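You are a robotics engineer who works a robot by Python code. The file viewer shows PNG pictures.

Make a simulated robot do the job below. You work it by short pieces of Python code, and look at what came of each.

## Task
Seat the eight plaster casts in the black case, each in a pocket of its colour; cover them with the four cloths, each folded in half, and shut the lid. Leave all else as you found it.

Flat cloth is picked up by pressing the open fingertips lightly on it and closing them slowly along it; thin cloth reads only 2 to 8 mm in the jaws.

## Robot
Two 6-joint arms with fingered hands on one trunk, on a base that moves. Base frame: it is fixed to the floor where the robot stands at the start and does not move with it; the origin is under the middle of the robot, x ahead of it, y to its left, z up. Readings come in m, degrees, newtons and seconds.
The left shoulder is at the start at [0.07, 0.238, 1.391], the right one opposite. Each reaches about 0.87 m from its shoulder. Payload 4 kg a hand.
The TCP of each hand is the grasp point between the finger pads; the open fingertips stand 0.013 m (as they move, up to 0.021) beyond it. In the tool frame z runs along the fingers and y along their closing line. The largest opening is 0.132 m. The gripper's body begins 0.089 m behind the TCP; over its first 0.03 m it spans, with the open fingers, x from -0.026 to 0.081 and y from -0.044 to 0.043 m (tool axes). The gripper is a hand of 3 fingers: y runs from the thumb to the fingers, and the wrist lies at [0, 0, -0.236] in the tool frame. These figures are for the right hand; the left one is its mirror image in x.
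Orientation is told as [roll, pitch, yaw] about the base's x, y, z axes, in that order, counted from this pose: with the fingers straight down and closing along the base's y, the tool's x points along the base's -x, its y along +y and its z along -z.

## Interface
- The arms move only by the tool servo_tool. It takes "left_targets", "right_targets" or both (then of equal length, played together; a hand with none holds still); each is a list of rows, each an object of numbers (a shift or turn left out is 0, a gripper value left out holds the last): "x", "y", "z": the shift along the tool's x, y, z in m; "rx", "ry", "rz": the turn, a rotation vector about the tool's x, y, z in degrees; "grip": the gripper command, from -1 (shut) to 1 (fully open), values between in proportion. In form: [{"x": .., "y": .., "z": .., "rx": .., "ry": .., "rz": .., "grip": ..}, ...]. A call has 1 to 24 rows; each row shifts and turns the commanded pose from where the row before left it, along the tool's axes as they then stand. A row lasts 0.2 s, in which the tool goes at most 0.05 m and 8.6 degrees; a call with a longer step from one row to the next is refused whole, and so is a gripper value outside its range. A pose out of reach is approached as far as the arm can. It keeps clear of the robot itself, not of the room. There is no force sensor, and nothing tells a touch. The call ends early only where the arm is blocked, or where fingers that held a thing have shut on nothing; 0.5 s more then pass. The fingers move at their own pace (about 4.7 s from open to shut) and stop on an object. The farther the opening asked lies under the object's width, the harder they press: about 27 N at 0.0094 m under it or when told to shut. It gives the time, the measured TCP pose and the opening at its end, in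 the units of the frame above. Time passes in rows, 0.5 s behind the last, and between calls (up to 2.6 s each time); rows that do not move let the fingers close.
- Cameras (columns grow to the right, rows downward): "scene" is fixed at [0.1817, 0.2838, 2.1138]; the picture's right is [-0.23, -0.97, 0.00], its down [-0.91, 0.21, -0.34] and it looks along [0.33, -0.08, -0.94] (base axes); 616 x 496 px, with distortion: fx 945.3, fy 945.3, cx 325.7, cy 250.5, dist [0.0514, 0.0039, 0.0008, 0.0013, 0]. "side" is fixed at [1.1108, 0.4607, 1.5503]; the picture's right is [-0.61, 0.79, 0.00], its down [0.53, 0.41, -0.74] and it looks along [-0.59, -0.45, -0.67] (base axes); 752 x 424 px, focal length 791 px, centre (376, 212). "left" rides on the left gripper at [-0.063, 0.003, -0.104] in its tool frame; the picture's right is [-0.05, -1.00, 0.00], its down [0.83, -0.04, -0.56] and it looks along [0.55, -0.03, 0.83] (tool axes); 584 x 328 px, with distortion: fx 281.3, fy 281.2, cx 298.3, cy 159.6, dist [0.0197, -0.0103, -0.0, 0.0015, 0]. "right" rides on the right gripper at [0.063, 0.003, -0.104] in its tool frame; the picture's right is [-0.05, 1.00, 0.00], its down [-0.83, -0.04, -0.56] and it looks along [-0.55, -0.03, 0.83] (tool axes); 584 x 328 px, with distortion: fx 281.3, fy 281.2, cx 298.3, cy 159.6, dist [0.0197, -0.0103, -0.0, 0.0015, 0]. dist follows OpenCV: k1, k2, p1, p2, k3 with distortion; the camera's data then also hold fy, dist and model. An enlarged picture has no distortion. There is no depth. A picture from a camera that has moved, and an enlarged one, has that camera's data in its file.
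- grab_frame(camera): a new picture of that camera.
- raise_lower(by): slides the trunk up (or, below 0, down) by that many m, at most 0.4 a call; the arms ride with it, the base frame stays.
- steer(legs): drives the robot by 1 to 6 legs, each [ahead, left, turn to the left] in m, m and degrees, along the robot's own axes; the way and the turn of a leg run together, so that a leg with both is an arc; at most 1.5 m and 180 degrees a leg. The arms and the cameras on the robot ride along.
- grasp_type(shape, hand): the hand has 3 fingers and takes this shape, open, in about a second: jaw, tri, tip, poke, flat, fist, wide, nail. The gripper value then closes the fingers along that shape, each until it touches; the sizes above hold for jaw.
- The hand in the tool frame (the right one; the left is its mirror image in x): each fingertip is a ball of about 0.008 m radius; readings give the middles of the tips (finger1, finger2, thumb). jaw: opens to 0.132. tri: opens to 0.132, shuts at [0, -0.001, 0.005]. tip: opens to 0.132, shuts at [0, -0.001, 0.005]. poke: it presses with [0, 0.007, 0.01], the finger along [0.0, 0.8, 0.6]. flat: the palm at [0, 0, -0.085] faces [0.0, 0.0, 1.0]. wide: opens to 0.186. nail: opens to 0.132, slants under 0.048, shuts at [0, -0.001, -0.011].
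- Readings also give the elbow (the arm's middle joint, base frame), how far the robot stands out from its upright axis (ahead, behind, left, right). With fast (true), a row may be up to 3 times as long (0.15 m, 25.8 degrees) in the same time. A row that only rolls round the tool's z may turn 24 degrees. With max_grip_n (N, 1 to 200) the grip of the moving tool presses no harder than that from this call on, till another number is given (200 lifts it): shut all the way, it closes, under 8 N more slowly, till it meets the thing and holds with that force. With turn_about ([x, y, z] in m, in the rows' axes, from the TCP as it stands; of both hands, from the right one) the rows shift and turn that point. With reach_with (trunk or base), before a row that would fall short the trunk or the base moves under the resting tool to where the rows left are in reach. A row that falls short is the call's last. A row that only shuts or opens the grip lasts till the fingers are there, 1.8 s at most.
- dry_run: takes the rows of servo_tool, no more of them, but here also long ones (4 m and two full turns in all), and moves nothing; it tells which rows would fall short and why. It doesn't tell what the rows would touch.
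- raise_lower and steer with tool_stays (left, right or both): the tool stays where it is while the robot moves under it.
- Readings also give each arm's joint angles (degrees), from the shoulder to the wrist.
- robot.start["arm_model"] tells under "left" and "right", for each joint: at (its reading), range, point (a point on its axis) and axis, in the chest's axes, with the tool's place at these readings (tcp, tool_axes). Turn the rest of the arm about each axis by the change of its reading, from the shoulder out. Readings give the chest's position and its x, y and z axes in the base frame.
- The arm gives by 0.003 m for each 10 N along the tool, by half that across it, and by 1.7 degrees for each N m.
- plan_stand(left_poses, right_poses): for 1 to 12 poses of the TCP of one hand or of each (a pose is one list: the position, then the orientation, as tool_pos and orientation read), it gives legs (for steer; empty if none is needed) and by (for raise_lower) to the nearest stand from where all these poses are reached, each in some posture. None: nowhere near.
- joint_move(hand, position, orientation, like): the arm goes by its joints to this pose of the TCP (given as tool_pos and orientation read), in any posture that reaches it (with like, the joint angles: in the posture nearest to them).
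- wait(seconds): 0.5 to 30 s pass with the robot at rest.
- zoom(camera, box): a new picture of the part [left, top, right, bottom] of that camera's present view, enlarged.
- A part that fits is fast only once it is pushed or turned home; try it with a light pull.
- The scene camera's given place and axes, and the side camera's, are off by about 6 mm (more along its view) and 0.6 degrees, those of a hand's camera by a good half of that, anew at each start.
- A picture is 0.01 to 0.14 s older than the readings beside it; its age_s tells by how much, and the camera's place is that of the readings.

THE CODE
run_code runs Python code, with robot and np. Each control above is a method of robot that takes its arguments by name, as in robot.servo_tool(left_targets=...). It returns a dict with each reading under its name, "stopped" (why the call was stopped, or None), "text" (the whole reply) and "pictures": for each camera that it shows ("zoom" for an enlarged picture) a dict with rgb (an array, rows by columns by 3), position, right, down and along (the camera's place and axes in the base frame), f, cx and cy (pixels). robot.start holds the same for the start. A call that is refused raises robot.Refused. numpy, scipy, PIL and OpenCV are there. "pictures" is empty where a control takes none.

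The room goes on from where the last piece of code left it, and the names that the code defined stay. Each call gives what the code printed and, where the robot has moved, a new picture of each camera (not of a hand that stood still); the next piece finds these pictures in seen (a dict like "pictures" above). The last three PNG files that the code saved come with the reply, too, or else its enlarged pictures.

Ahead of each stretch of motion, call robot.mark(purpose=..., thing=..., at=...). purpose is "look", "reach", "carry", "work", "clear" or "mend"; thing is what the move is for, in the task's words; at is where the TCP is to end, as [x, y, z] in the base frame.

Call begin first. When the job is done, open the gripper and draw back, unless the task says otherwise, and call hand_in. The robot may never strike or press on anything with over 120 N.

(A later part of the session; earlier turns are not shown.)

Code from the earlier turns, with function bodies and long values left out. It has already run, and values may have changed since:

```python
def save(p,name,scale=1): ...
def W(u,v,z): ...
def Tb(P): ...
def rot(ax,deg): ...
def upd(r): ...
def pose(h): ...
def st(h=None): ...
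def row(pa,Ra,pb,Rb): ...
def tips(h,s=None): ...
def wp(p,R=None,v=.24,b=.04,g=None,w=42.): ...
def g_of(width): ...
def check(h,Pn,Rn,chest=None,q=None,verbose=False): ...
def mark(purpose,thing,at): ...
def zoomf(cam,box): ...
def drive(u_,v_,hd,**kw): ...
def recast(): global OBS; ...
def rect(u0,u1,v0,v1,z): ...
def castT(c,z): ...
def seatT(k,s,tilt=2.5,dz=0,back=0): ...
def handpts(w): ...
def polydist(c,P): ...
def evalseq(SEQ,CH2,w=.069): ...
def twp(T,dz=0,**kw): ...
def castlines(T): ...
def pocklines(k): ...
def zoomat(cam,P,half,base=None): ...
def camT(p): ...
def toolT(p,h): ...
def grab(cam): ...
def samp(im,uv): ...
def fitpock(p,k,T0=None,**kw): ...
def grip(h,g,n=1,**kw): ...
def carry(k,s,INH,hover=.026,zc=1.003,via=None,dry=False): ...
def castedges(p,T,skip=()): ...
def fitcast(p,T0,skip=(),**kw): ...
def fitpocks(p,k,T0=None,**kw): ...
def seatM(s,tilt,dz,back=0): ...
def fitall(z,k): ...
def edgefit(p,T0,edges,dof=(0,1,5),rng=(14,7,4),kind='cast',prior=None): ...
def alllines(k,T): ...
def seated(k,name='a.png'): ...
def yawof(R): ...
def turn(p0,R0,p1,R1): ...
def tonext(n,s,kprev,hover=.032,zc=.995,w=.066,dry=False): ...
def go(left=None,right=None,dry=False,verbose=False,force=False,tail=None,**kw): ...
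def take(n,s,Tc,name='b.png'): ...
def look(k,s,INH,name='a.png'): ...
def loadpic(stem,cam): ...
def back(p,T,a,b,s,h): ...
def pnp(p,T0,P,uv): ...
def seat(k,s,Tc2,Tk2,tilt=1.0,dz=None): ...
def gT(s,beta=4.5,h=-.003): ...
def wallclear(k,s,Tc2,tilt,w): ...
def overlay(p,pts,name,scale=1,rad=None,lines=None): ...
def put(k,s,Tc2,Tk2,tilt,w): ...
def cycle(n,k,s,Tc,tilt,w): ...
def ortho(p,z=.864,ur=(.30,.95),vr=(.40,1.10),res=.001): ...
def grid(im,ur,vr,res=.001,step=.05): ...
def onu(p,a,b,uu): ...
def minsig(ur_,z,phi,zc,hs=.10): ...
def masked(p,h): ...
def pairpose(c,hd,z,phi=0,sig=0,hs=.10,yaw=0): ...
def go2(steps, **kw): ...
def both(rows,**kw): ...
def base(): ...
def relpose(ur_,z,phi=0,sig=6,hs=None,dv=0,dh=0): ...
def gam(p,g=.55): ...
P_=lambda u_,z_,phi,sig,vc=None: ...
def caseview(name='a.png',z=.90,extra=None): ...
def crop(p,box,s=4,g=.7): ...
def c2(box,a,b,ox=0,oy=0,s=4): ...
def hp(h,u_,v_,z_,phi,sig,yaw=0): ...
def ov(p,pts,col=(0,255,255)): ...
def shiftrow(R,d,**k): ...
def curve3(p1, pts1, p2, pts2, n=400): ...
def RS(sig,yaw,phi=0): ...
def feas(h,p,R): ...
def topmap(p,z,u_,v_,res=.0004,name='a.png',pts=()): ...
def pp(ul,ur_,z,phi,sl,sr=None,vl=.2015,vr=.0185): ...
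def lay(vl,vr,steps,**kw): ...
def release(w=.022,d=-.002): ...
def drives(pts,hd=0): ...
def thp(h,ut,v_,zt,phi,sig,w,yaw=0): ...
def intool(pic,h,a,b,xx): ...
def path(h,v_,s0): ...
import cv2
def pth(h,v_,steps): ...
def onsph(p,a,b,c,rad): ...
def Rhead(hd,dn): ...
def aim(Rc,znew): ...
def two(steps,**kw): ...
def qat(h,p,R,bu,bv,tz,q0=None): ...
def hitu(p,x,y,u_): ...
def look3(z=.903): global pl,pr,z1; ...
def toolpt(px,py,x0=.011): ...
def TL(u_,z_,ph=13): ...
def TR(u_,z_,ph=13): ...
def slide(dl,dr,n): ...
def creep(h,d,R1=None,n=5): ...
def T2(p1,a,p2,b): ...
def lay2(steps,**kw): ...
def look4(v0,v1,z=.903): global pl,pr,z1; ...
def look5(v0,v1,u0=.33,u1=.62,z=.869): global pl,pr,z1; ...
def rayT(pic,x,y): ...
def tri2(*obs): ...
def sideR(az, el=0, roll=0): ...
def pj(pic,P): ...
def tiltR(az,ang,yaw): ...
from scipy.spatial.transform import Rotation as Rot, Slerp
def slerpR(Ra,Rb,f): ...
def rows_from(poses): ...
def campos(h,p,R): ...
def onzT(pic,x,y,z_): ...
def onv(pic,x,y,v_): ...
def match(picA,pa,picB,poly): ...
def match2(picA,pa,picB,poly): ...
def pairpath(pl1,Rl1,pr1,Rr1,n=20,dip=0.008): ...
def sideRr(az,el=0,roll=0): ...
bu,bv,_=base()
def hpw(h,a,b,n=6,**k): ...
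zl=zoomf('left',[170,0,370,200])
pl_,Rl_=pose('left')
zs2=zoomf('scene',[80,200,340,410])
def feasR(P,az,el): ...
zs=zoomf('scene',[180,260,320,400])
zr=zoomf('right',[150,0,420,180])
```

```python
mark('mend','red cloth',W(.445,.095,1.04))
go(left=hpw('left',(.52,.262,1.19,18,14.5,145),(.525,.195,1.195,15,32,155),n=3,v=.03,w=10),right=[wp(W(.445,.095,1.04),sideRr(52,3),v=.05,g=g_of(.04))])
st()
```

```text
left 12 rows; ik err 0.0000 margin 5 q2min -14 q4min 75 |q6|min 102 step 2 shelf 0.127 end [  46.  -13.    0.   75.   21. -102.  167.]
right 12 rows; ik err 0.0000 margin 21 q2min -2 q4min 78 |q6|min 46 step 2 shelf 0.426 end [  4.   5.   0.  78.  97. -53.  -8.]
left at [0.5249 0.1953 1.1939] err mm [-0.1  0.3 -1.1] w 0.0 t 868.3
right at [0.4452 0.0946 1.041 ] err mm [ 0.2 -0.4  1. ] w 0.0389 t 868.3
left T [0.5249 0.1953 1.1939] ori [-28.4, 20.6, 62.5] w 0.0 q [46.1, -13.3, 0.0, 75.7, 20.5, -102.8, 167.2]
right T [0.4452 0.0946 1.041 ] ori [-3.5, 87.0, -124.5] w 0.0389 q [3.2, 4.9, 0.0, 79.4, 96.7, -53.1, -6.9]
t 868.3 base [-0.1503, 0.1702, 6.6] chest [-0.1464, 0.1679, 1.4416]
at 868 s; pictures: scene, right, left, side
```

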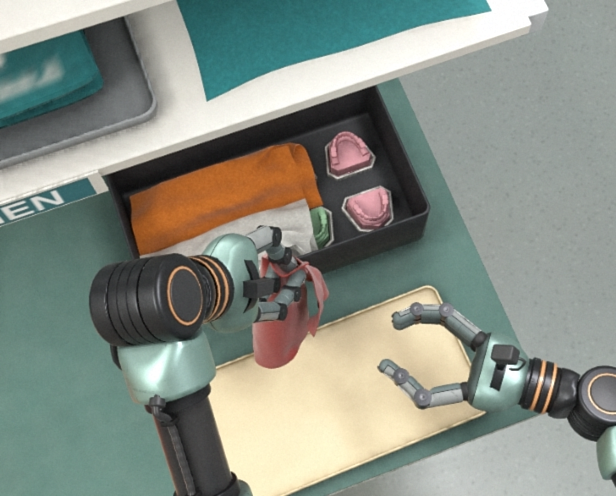

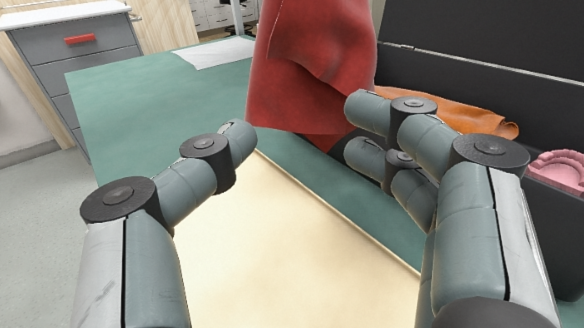

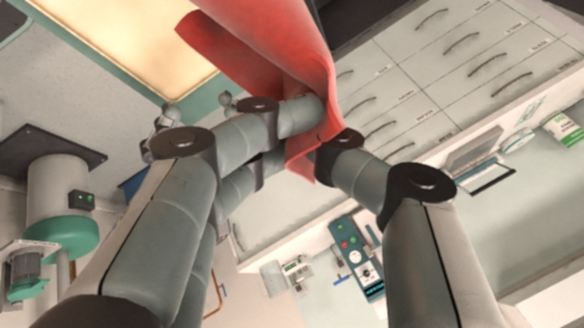

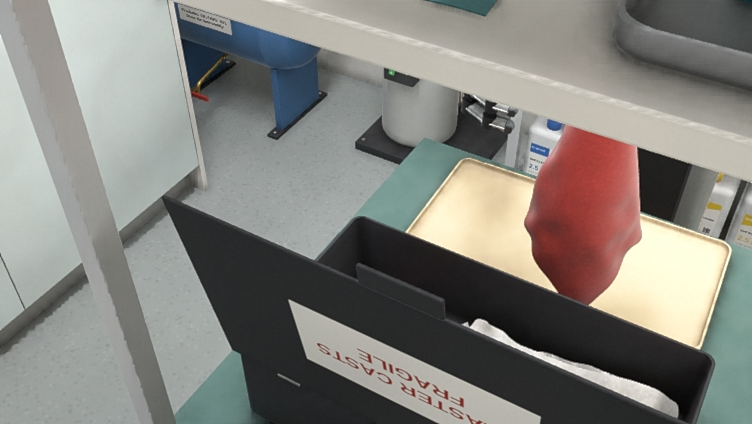

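```python
fr=[]
for i in range(6):
    fr.append((zoomf('scene',[240,240,370,380]),zoomf('right',[200,0,420,160])))
A=np.vstack([np.hstack([gam(f[0],.8)['rgb'][::2,::2] for f in fr[:3]]),np.hstack([gam(f[0],.8)['rgb'][::2,::2] for f in fr[3:]])])
B=np.vstack([np.hstack([gam(f[1],.8)['rgb'] for f in fr[i:i+2]]) for i in (0,2,4)])
save(A,'a.png',1.2); save(B,'b.png',1)
zs,zr=fr[-1]; save(gam(zs,.8),'c.png',1.5); print(zs['rgb'].shape,zr['rgb'].shape)
```

```text
(500, 616, 3) (327, 584, 3)
at 871 s; pictures: a.png, b.png, c.png
```

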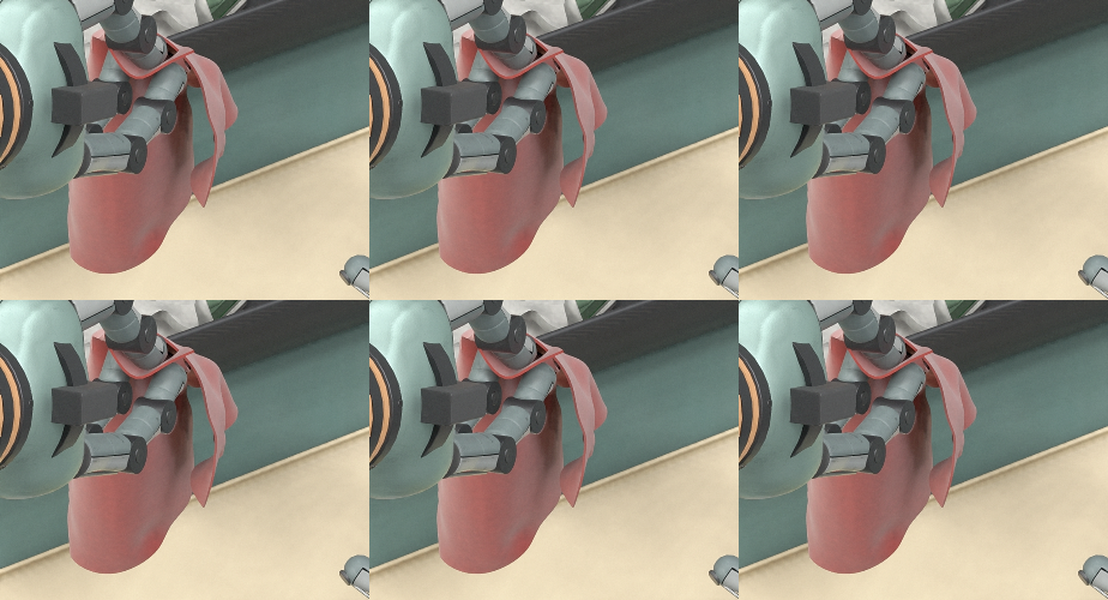

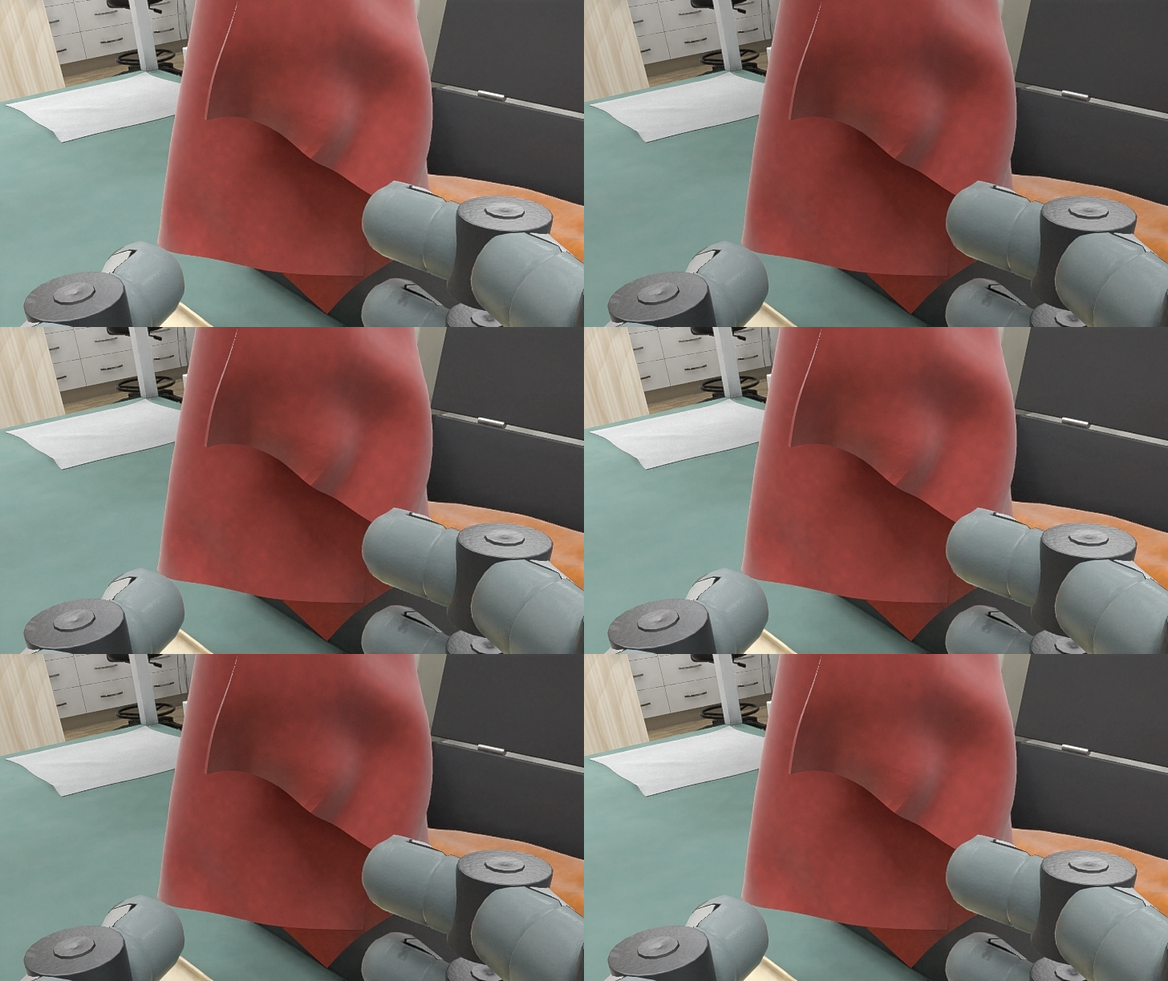

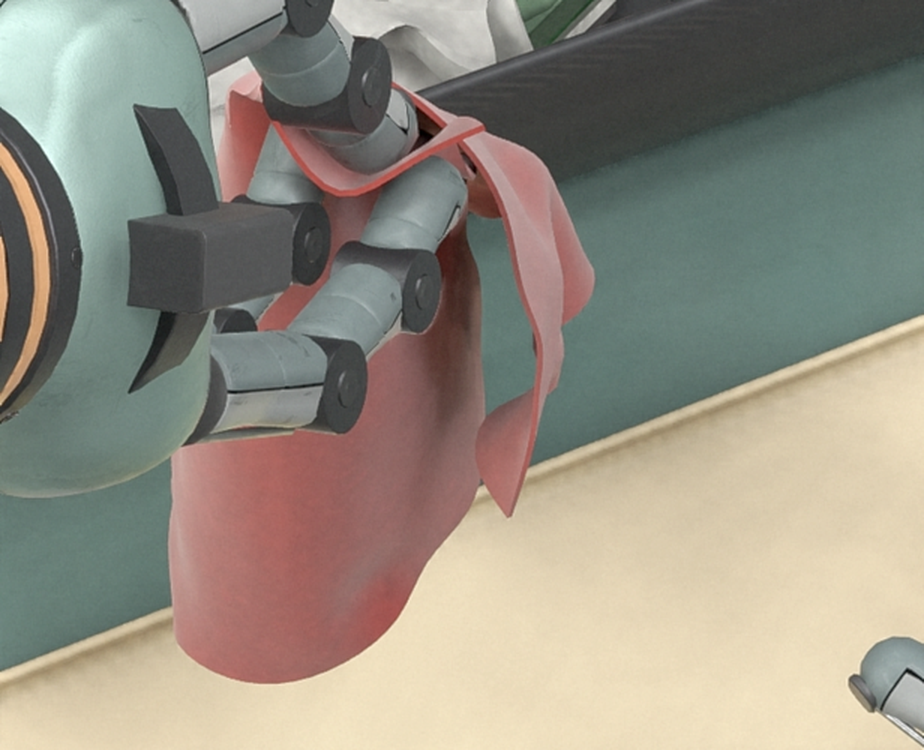

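```python
k=1.5
print('D',tri2((zs,510/k,517/k),(zr,206,119)))
hem=[(x/k,y/k) for x,y in [(510,517),(525,470),(537,400),(540,350),(520,290),(500,210),(460,145)]]
for p in [(209,85),(214,58),(222,35),(236,3)]: print('hem',p,match2(zr,p,zs,hem))
low=[(206,119),(235,116),(265,124),(300,150),(330,170),(370,192)]
for p in [(490,492),(477,455),(485,425),(505,402),(530,390)]: print('low',p,match2(zs,(p[0]/k,p[1]/k),zr,low))
bot=[(158,250),(200,256),(250,267),(300,274),(365,275)]
for p in [(400,610),(440,550),(475,500)]: print('inner',p,match2(zs,(p[0]/k,p[1]/k),zr,bot))
print(Tb(tips('right')).round(4),[ (pj(zs,t_)*k).round() for t_ in tips('right')], [ (pj(zs,t_)*k).round() for t_ in tips('left')])
```

```text
D (array([0.4873, 0.1827, 1.0472]), [1.4, 1.4])
hem (209, 85) (array([0.4876, 0.1815, 1.058 ]), [0.1, 0.1], array([342., 338.]))
hem (214, 58) (array([0.4893, 0.1791, 1.0663]), [0.0, 0.0], array([347., 324.]))
hem (222, 35) (array([0.4915, 0.1768, 1.0729]), [0.1, 0.1], array([351., 310.]))
hem (236, 3) (array([0.4957, 0.1737, 1.0814]), [0.0, 0.0], array([355., 287.]))
low (490, 492) (array([0.4958, 0.184 , 1.0453]), [0.0, 0.0], array([228., 117.]))
low (477, 455) (array([0.5055, 0.1835, 1.0417]), [0.0, 0.0], array([252., 121.]))
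low (485, 425) (array([0.5127, 0.1791, 1.0368]), [0.0, 0.0], array([276., 132.]))
low (505, 402) (array([0.5176, 0.1728, 1.031 ]), [0.0, 0.0], array([297., 148.]))
low (530, 390) (array([0.519 , 0.1664, 1.0286]), [0.0, 0.0], array([312., 158.]))
inner (400, 610) (array([0.4948, 0.2082, 0.9778]), [0.1, 0.1], array([210., 258.]))
inner (440, 550) (array([0.5054, 0.1947, 0.9751]), [0.1, 0.1], array([247., 266.]))
inner (475, 500) (array([0.5141, 0.1829, 0.9743]), [0.0, 0.0], array([279., 271.]))
[[0.4703 0.0827 1.0529]
 [0.4705 0.0811 1.0294]
 [0.4249 0.1152 1.0406]] [array([970., 428.]), array([970., 454.]), array([906., 686.])] [array([309., 140.]), array([440., 199.]), array([376., 131.])]
at 871 s; pictures: none, as the robot has not moved
```

```python
for az in (36,40,44):
    print(az,feasR((.505,.173,1.063),az,0),feasR((.465,.165,1.063),az,0))
Rg=sideRr(42,0,0)
Rg=rot(Rg[:,2],10)@Rg
print(Tb(Rg.T).round(2))
def tipsat(p,R,w): return [p+R@np.array(x) for x in ([.012,w/2+.008,.005],[-.012,w/2+.008,.005],[0,-w/2-.009,.004])]
A=gam(zs,.8)['rgb'].copy();B=gam(zr,.8)['rgb'].copy()
for P,c in (((.505,.173,1.063),(0,255,255)),((.465,.168,1.063),(0,255,0))):
    for t_ in tipsat(W(*P),Rg,.04):
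        x=pj(zs,t_);r_=int(.008*zs['f']/np.linalg.norm(t_-zs['position']));cv2.circle(A,(int(x[0]),int(x[1])),r_,c,1)
save(A,'a.png',1.5)
```

```text
36 (False, array([  7., -12.,  75.,  89., -34.])) (False, array([ -1., -13.,  84.,  86., -36.]))
40 (True, array([  8., -10.,  74.,  89., -38.])) (True, array([  1., -10.,  83.,  87., -40.]))
44 (True, array([ 10.,  -9.,  72.,  90., -42.])) (True, array([  3.,  -8.,  81.,  88., -44.]))
[[ 0.12 -0.13  0.98]
 [ 0.66 -0.73 -0.17]
 [ 0.74  0.67  0.  ]]
at 871 s; pictures: scene, side, a.png
```

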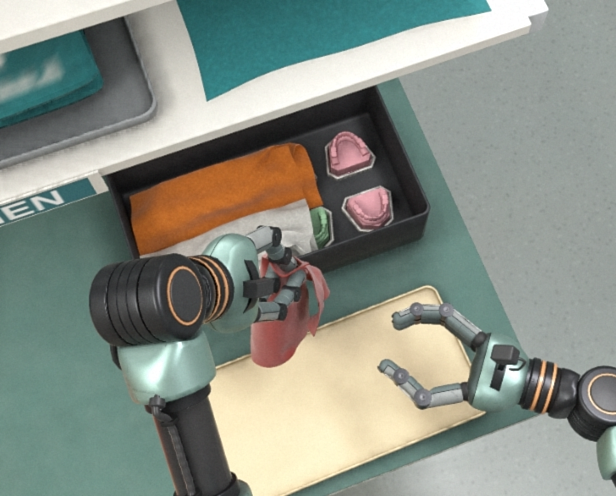

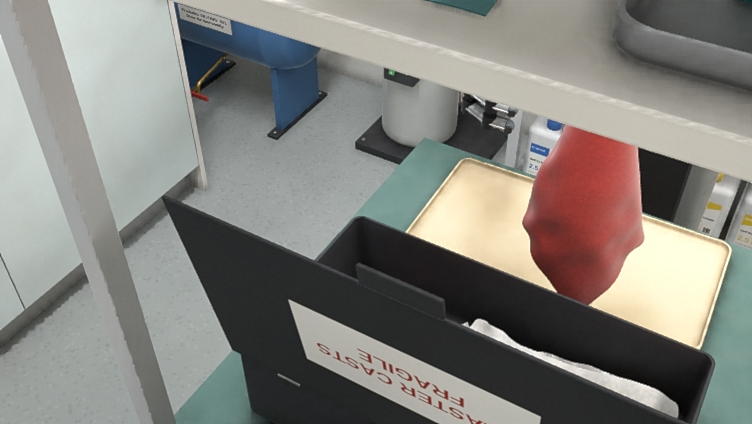

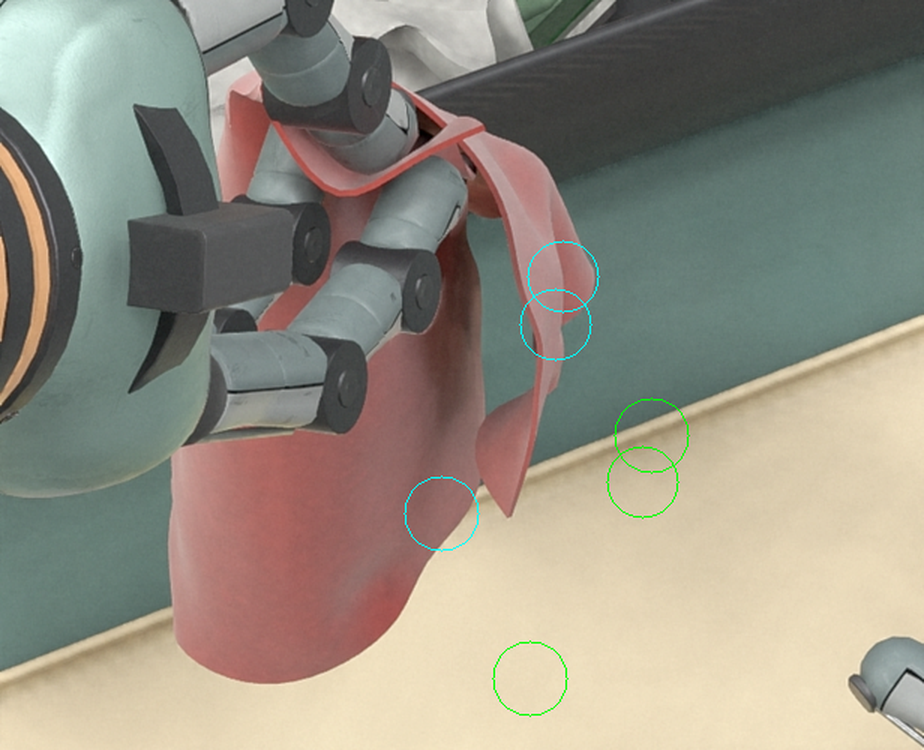

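```python
mark('mend','red cloth',W(.514,.174,1.062))
go(right=[wp(W(.468,.163,1.062),Rg,v=.1,g=g_of(.05))])
```

```text
right 5 rows; ik err 0.0000 margin 14 q2min -9 q4min 79 |q6|min 42 step 3 shelf 0.425 end [  2.  -9.   0.  81.  88. -42.   0.]
right at [0.4672 0.1639 1.0616] err mm [-0.8  0.9 -0.4] w 0.0496 t 872.0
at 872 s; pictures: scene, right, side
```

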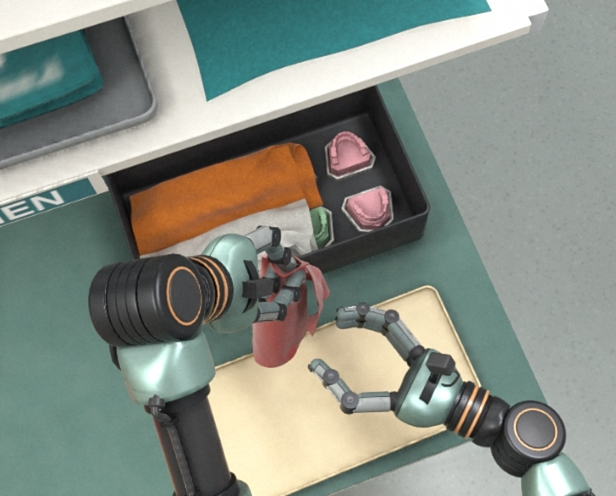

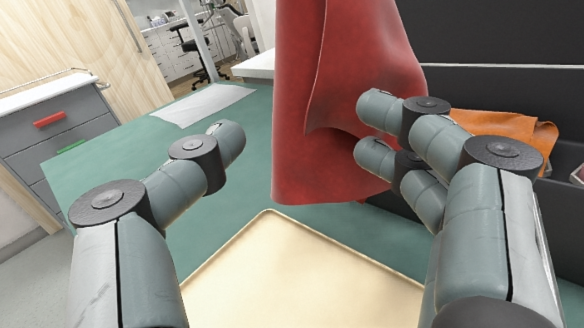

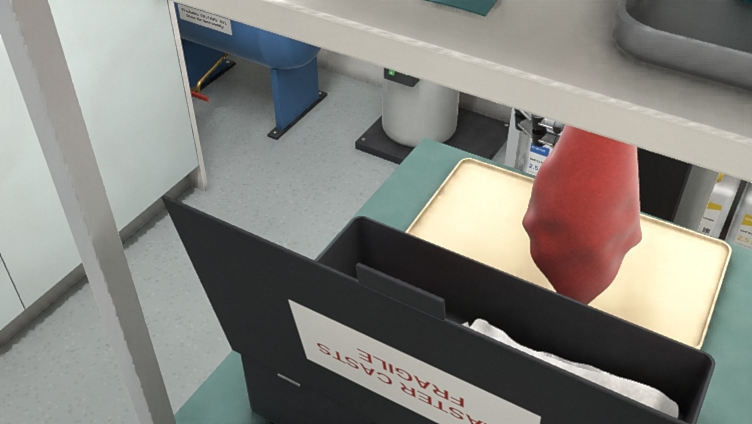

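```python
zs=zoomf('scene',[250,250,380,390]); zr=zoomf('right',[190,20,410,200])
A=gam(zs,.8)['rgb'].copy()
for P,c in (((.514,.167,1.062),(0,255,255)),):
    for t_ in tipsat(W(*P),Rg,.05):
        x=pj(zs,t_);r_=int(.008*zs['f']/np.linalg.norm(t_-zs['position']));cv2.circle(A,(int(x[0]),int(x[1])),r_,c,1)
for t_ in tips('right'):
    x=pj(zs,t_);cv2.circle(A,(int(x[0]),int(x[1])),24,(0,255,0),1)
save(A,'a.png',1.5); save(gam(zr,.8),'b.png',1.5)
```

```text
at 872 s; pictures: a.png, b.png
```

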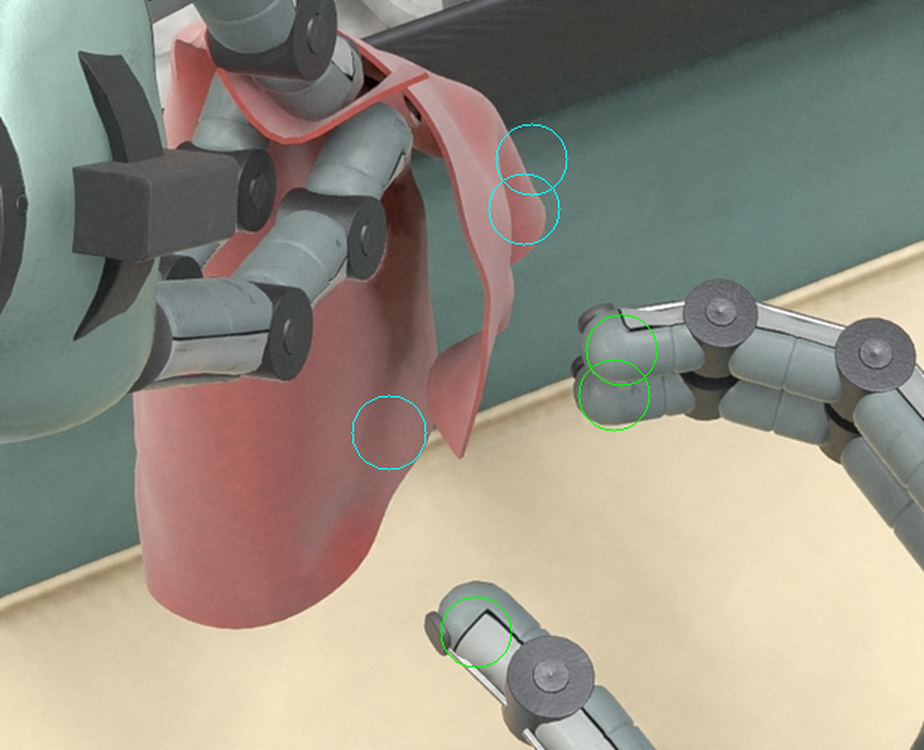

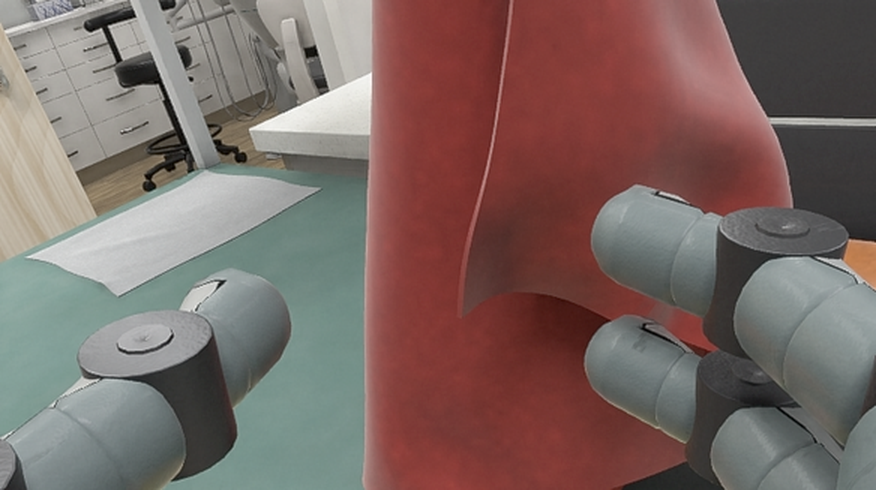

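```python
go(right=[wp(W(.509,.165,1.062),Rg,v=.05,b=.004),wp(W(.513,.173,1.062),Rg,v=.008,g=-1.)],tail=[dict(grip=-1.)]*2)
zs=zoomf('scene',[250,240,380,380]); zr=zoomf('right',[190,20,410,200])
save(gam(zs,.8),'a.png',1.5); save(gam(zr,.8),'b.png',1.5)
```

```text
right 10 rows; ik err 0.0000 margin 14 q2min -9 q4min 70 |q6|min 40 step 2 shelf 0.393 end [ 11.  -9.   0.  70.  91. -40.  -3.]
right at [0.5131 0.173  1.0614] err mm [ 0.1 -0.  -0.6] w 0.0 t 875.2
at 876 s; pictures: scene, right, side, a.png, b.png
```

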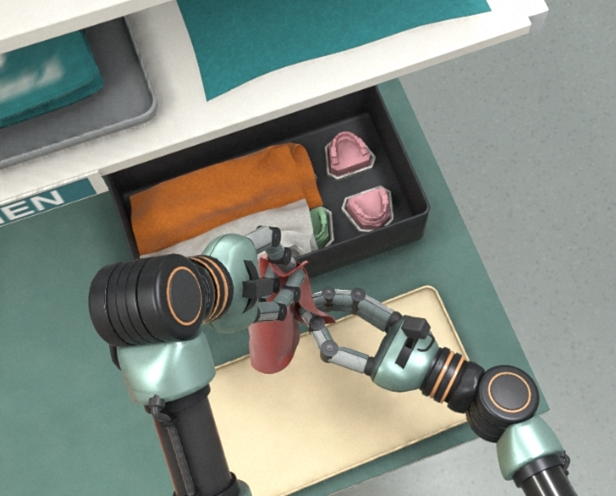

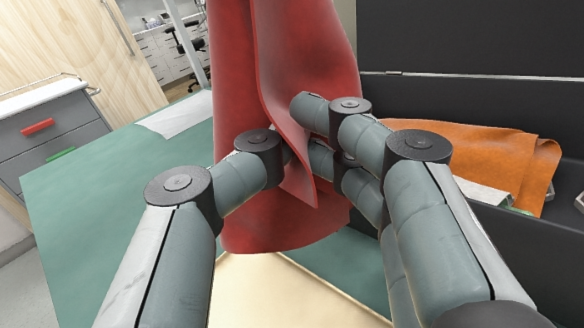

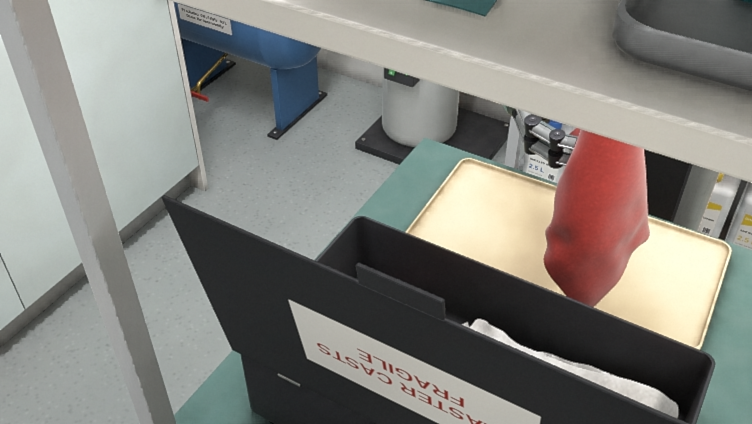

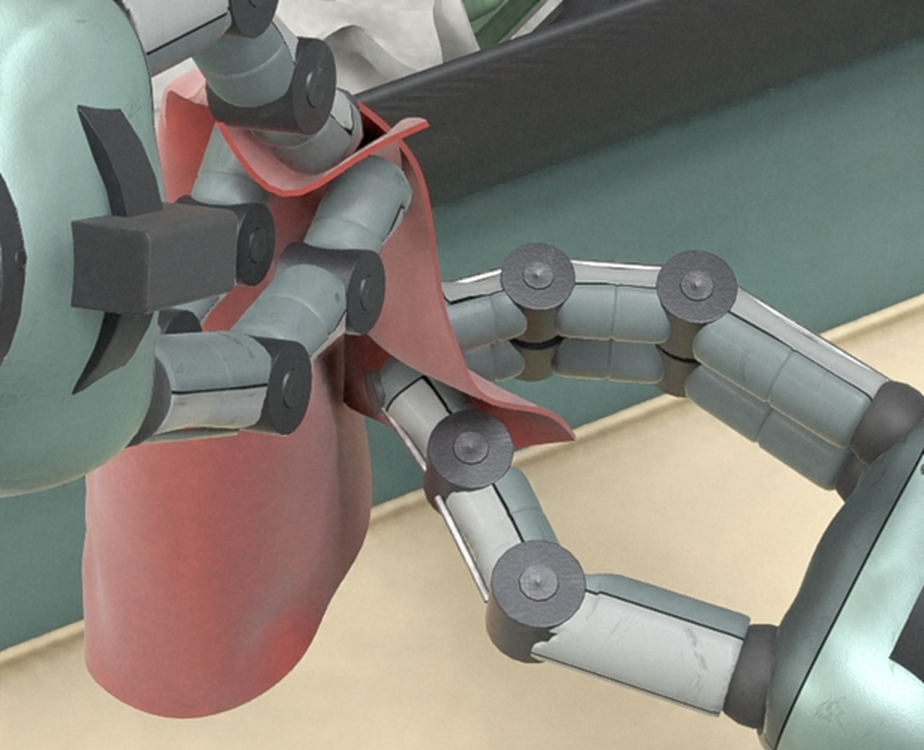

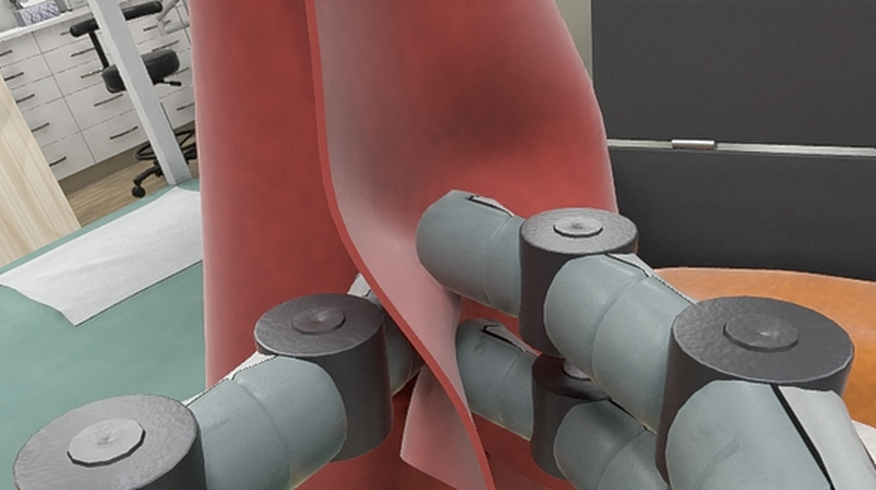

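```python
rr=grab('right')
Dt,e=tri2((zs,575/1.5,440/1.5),(rr,318,208)); pr_,Rr_=pose('right'); print(Dt,e,'tool',(Rr_.T@(W(*Dt)-pr_)).round(4))
a0=np.array((.525,.195,1.195,15,32,155.)); a1=np.array((.577,.2835,1.23,45,14,0.))
pr1,Rr1=hp('right',.577,.0925,1.23,45,14)
pl0=hp('left',*a0)[0]; pl1=hp('left',*a1)[0]
d0=pl0-pr_; d1=pl1-pr1
Lw=[];Rw=[]
for f in np.linspace(0,1,9)[1:]:
    pl,Rl=hp('left',*(a0+(a1-a0)*f))
    dd=(1-f)*d0/np.linalg.norm(d0)+f*d1/np.linalg.norm(d1); dd/=np.linalg.norm(dd)
    Ln=np.linalg.norm(d0)+(np.linalg.norm(d1)-np.linalg.norm(d0))*f**1.3
    Lw.append(wp(pl,Rl,v=.1,w=34)); Rw.append(wp(pl-dd*Ln,slerpR(Rr_,Rr1,f),v=.1,w=34))
    print(round(f,2),Tb(pl).round(3),Tb(pl-dd*Ln).round(3),round(Ln,3))
def sync(Lw,Rw,T,ease=.65):
    # rows for both hands along equally spaced waypoints, same progress, T seconds
    n=int(round(T/.2)); out={}
    for h,ws in (('left',Lw),('right',Rw)):
        p0,R0_=pose(h); P=np.array([p0]+[w['p'] for w in ws]); S=Slerp(np.linspace(0,1,len(P)),Rot.from_matrix([R0_]+[w['R'] for w in ws]))
        from scipy.interpolate import CubicSpline
        cs=CubicSpline(np.linspace(0,1,len(P)),P,bc_type='natural')
        x=np.linspace(0,1,n+1); f=np.clip((1-ease)*x+ease*(3*x*x-2*x**3),0,1)
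        ps=[(cs(t_),S(t_).as_matrix()) for t_ in f]; out[h]=ps
    return out
def runsync(o,dry=False,grips=None,**kw):
    rows={h:rows_from(o[h]) for h in o}
    for h in o: check(h,[p for p,_ in o[h][1:]],[R for _,R in o[h][1:]])
    if grips:
        for h in o:
            for i,g in grips.items(): rows[h][i]['grip']=g
    n=len(rows['left']); 
    if n<=24: tx=robot.dry_run(**{h+'_targets':rows[h] for h in rows})['text']
    else:
        idx=np.linspace(0,n,25).round().astype(int); tx=robot.dry_run(**{h+'_targets':rows_from([o[h][i] for i in idx]) for h in rows})['text']
    mx={h:(max(np.linalg.norm([r['x'],r['y'],r['z']]) for r in rows[h]).round(3),max(np.linalg.norm([r['rx'],r['ry'],r['rz']]) for r in rows[h]).round(1)) for h in rows}; print(mx)
    if dry or 'fall short' in tx: 
        print(tx)
        if not dry: raise RuntimeError('dry')
        return
    k=int(np.ceil(n/24));cuts=np.linspace(0,n,k+1).round().astype(int)
    for a,b in zip(cuts[:-1],cuts[1:]):
        r=upd(robot.servo_tool(**{h+'_targets':rows[h][a:b] for h in rows},**kw))
        if r['stopped']: print(r['text']); raise RuntimeError('stopped')
    st()
o=sync(Lw,Rw,4.8,.3); runsync(o,dry=True)
```

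```text
[0.4955 0.1521 1.0438] [1.0, 1.0] tool [-0.0167  0.0068 -0.027 ]
0.12 [0.532 0.206 1.199] [0.52  0.165 1.067] 0.14
0.25 [0.538 0.217 1.204] [0.527 0.152 1.075] 0.145
0.38 [0.544 0.228 1.208] [0.534 0.136 1.089] 0.151
0.5 [0.551 0.239 1.212] [0.542 0.119 1.11 ] 0.158
0.62 [0.558 0.25  1.217] [0.551 0.104 1.138] 0.166
0.75 [0.564 0.261 1.221] [0.559 0.095 1.17 ] 0.174
0.88 [0.571 0.272 1.226] [0.568 0.092 1.201] 0.182
1.0 [0.577 0.284 1.23 ] [0.577 0.093 1.23 ] 0.191
left 24 rows; ik err 0.0000 margin 10 q2min -13 q4min 75 |q6|min 85 step 8 shelf 0.128 end [ 37. -13.   0.  93.   1. -85.  -1.]
right 24 rows; ik err 0.0000 margin 7 q2min -16 q4min 72 |q6|min 40 step 5 shelf 0.185 end [ 37. -16.   0.  92.  -2. -85.  -2.]
{'left': (np.float64(0.005), np.float64(8.2)), 'right': (np.float64(0.013), np.float64(4.3))}
right hand would fall short: row 24 (row 24: the arm would meet the robot's body; short by 0.005 m and 2.0 degrees; the last pose is in reach with the trunk moved by -0.05 m; with reach_with the robot looks for a place from which the rows are in reach)
left fingertips at the last pose, as now bent (base frame): [[0.535, 0.341, 1.228], [0.546, 0.365, 1.227], [0.535, 0.352, 1.222]]
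right fingertips at the last pose, as now bent (base frame): [[0.563, 0.177, 1.23], [0.571, 0.154, 1.228], [0.561, 0.165, 1.225]]
at 879 s; pictures: scene, side
```

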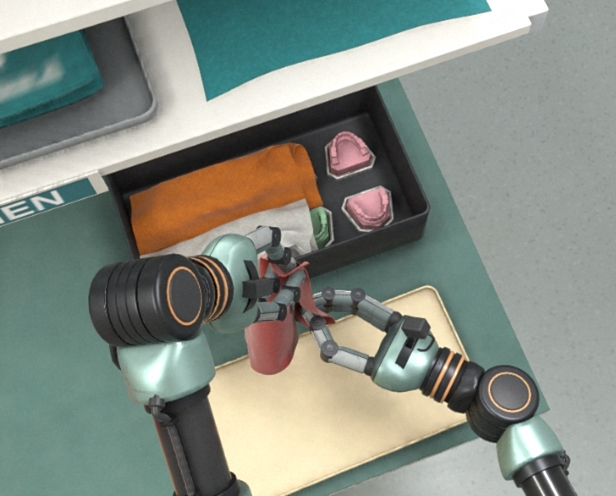

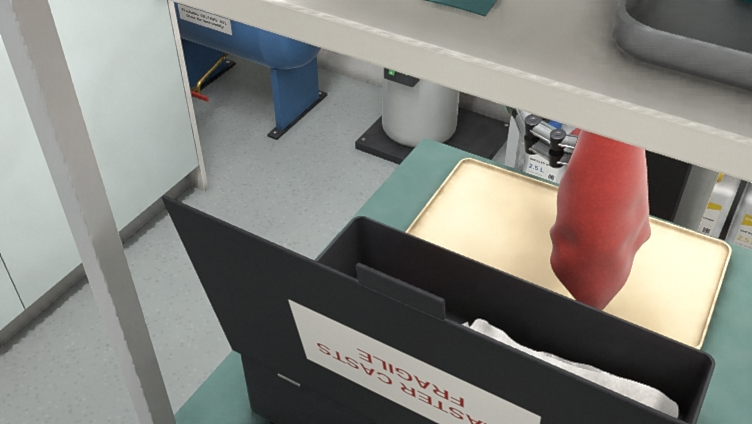

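```python
a1=np.array((.577,.278,1.23,45,14,0.))
pr1,Rr1=hp('right',.577,.084,1.23,45,14)
pl1=hp('left',*a1)[0]; d1=pl1-pr1
Lw=[];Rw=[]
for f in np.linspace(0,1,9)[1:]:
    pl,Rl=hp('left',*(a0+(a1-a0)*f))
    dd=(1-f)*d0/np.linalg.norm(d0)+f*d1/np.linalg.norm(d1); dd/=np.linalg.norm(dd)
    Ln=np.linalg.norm(d0)+(np.linalg.norm(d1)-np.linalg.norm(d0))*f**1.3
    Lw.append(wp(pl,Rl)); Rw.append(wp(pl-dd*Ln,slerpR(Rr_,Rr1,f)))
mark('carry','red cloth',pr1)
o=sync(Lw,Rw,4.8,.3); runsync(o)
```

```text
left 24 rows; ik err 0.0000 margin 9 q2min -14 q4min 75 |q6|min 85 step 8 shelf 0.128 end [ 37. -14.   0.  93.  -0. -85.  -2.]
right 24 rows; ik err 0.0000 margin 8 q2min -15 q4min 72 |q6|min 40 step 5 shelf 0.185 end [ 37. -15.   0.  92.  -0. -85.  -2.]
{'left': (np.float64(0.005), np.float64(8.2)), 'right': (np.float64(0.013), np.float64(4.3))}
left T [0.577  0.2765 1.2303] ori [46.0, -10.1, -92.6] w 0.0 q [36.5, -15.1, 0.0, 94.2, -1.2, -85.5, -1.5]
right T [0.5764 0.0865 1.2304] ori [45.8, 10.1, -72.8] w 0.0 q [37.0, -14.9, 0.0, 93.4, -0.3, -85.7, -2.3]
t 884.6 base [-0.1503, 0.1702, 6.6] chest [-0.1457, 0.1689, 1.4416]
at 885 s; pictures: scene, right, left, side
```

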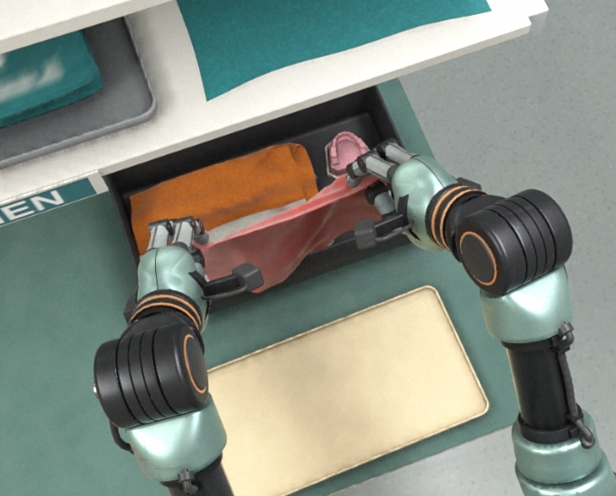

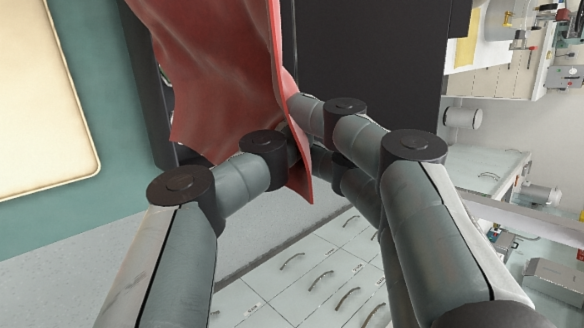

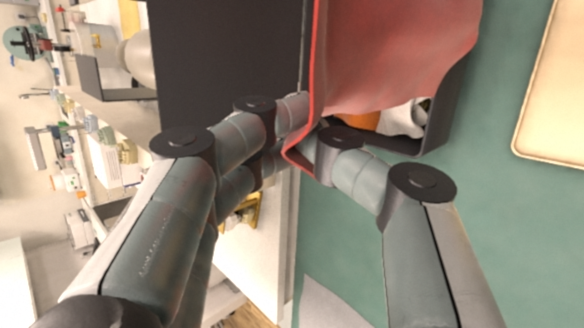

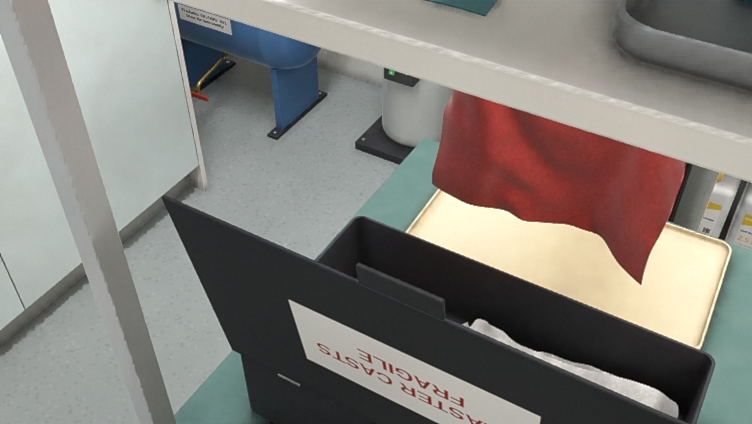

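```python
zs=zoomf('scene',[180,150,420,330]); zd=zoomf('side',[410,70,730,310]); zr=zoomf('right',[100,0,400,220]); zl=zoomf('left',[240,0,540,220])
save(gam(zs,.8),'a.png',1.5); save(gam(zd,.8),'b.png',1.5); save(np.vstack([gam(zr,.8)['rgb'],zl['rgb']]),'c.png',1.5)
```

```text
at 888 s; pictures: a.png, b.png, c.png
```

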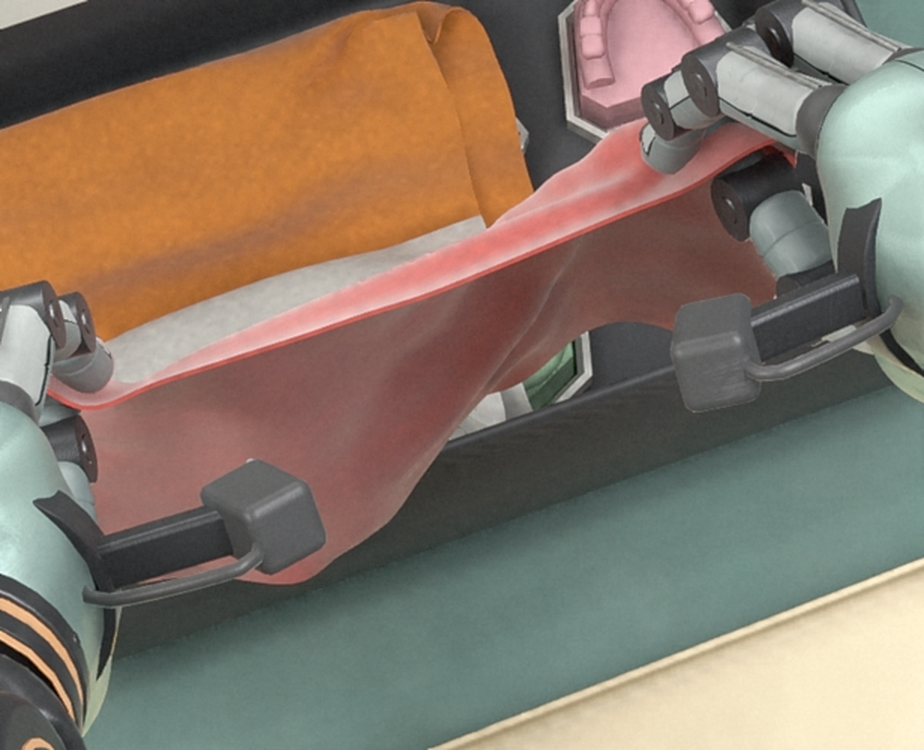

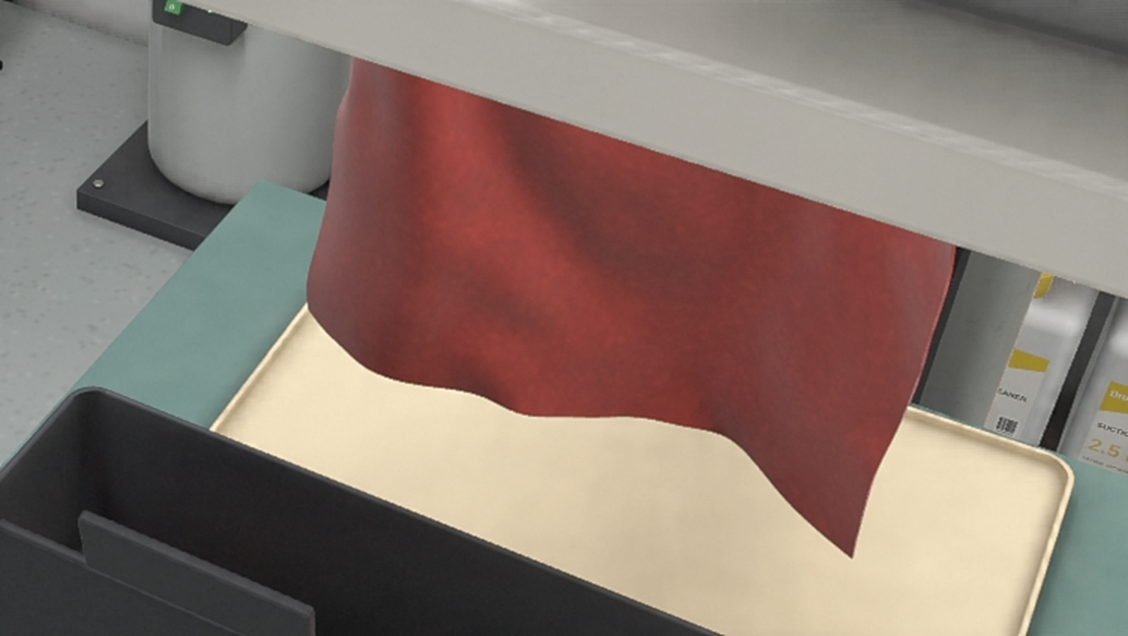

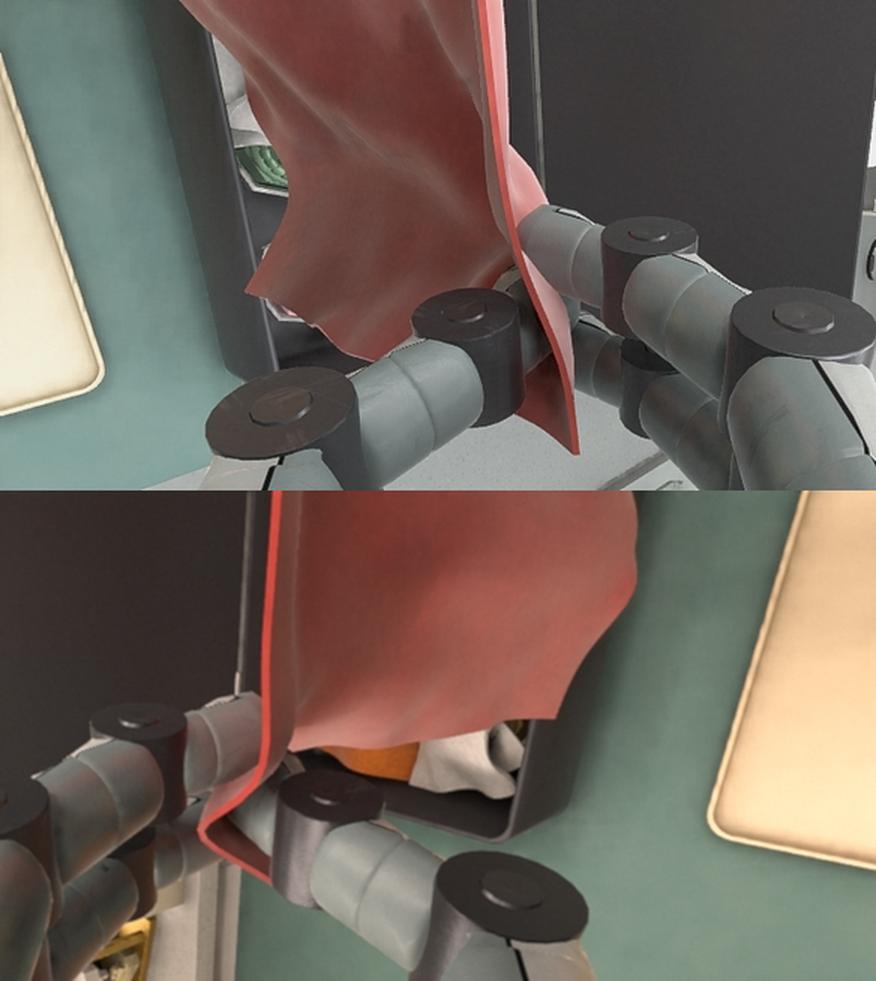

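```python
k=1.5
print('LB',tri2((zd,852/k,557/k),(zl,557/k,(718-490.5)/k)))
print('RB',match2(zr,(246/k,291/k),zd,[(x/k,y/k) for x,y in [(312,250),(307,300),(312,315),(370,370)]]))
print('RB2',tri2((zr,246/k,291/k),(zd,310/k,312/k)))
print('mid',match2(zs,(300/k,583/k),zd,[(x/k,y/k) for x,y in [(520,414),(640,416),(730,436),(760,465)]]))
print('mid2',match2(zs,(610/k,322/k),zd,[(x/k,y/k) for x,y in [(312,315),(370,370),(400,382),(470,394),(520,414)]]))
```

```text
LB (array([0.5925, 0.2785, 0.9998]), [1.3, 1.3])
RB (array([0.5839, 0.058 , 1.0248]), [0.0, 0.0], array([205., 193.]))
RB2 (array([0.586 , 0.0583, 1.0162]), [2.1, 2.1])
mid (array([0.5708, 0.2248, 1.0153]), [0.1, 0.1], array([487., 291.]))
mid2 (array([0.6147, 0.1031, 1.0253]), [0.1, 0.1], array([253., 249.]))
at 888 s; pictures: none, as the robot has not moved
```

```python
mark('carry','red cloth',W(.735,.016,1.09))
go(right=[wp(*hp('right',.577,.085,1.213,45,15),v=.05)])
r=upd(robot.raise_lower(by=-.122)); print(r['stopped'])
drives([(-.122,.119),(.03,.119)])
st()
```

```text
right 2 rows; ik err 0.0000 margin 9 q2min -14 q4min 92 |q6|min 83 step 1 shelf 0.184 end [ 36. -14.   0.  92.   2. -83.  -3.]
right at [0.5769 0.0848 1.2137] err mm [-0.1 -0.2  0.7] w 0.0 t 889.1
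None
[[0.0061, -0.0687, 0.6], [0.152, 0.0, 0.0]] None [0.0283 0.1149 0.1   ] 894.1
left T [0.7342 0.2141 1.1075] ori [46.0, -10.1, -92.0] w 0.0 q [36.3, -15.2, 0.0, 94.2, -1.3, -85.3, -1.6]
right T [0.7365 0.0235 1.0915] ori [45.9, 10.7, -71.5] w 0.0 q [35.3, -13.8, 0.0, 92.8, 1.8, -83.3, -2.7]
t 894.1 base [0.0137, 0.1175, 7.3] chest [0.0201, 0.12, 1.3204]
at 894 s; pictures: scene, right, left, side
```

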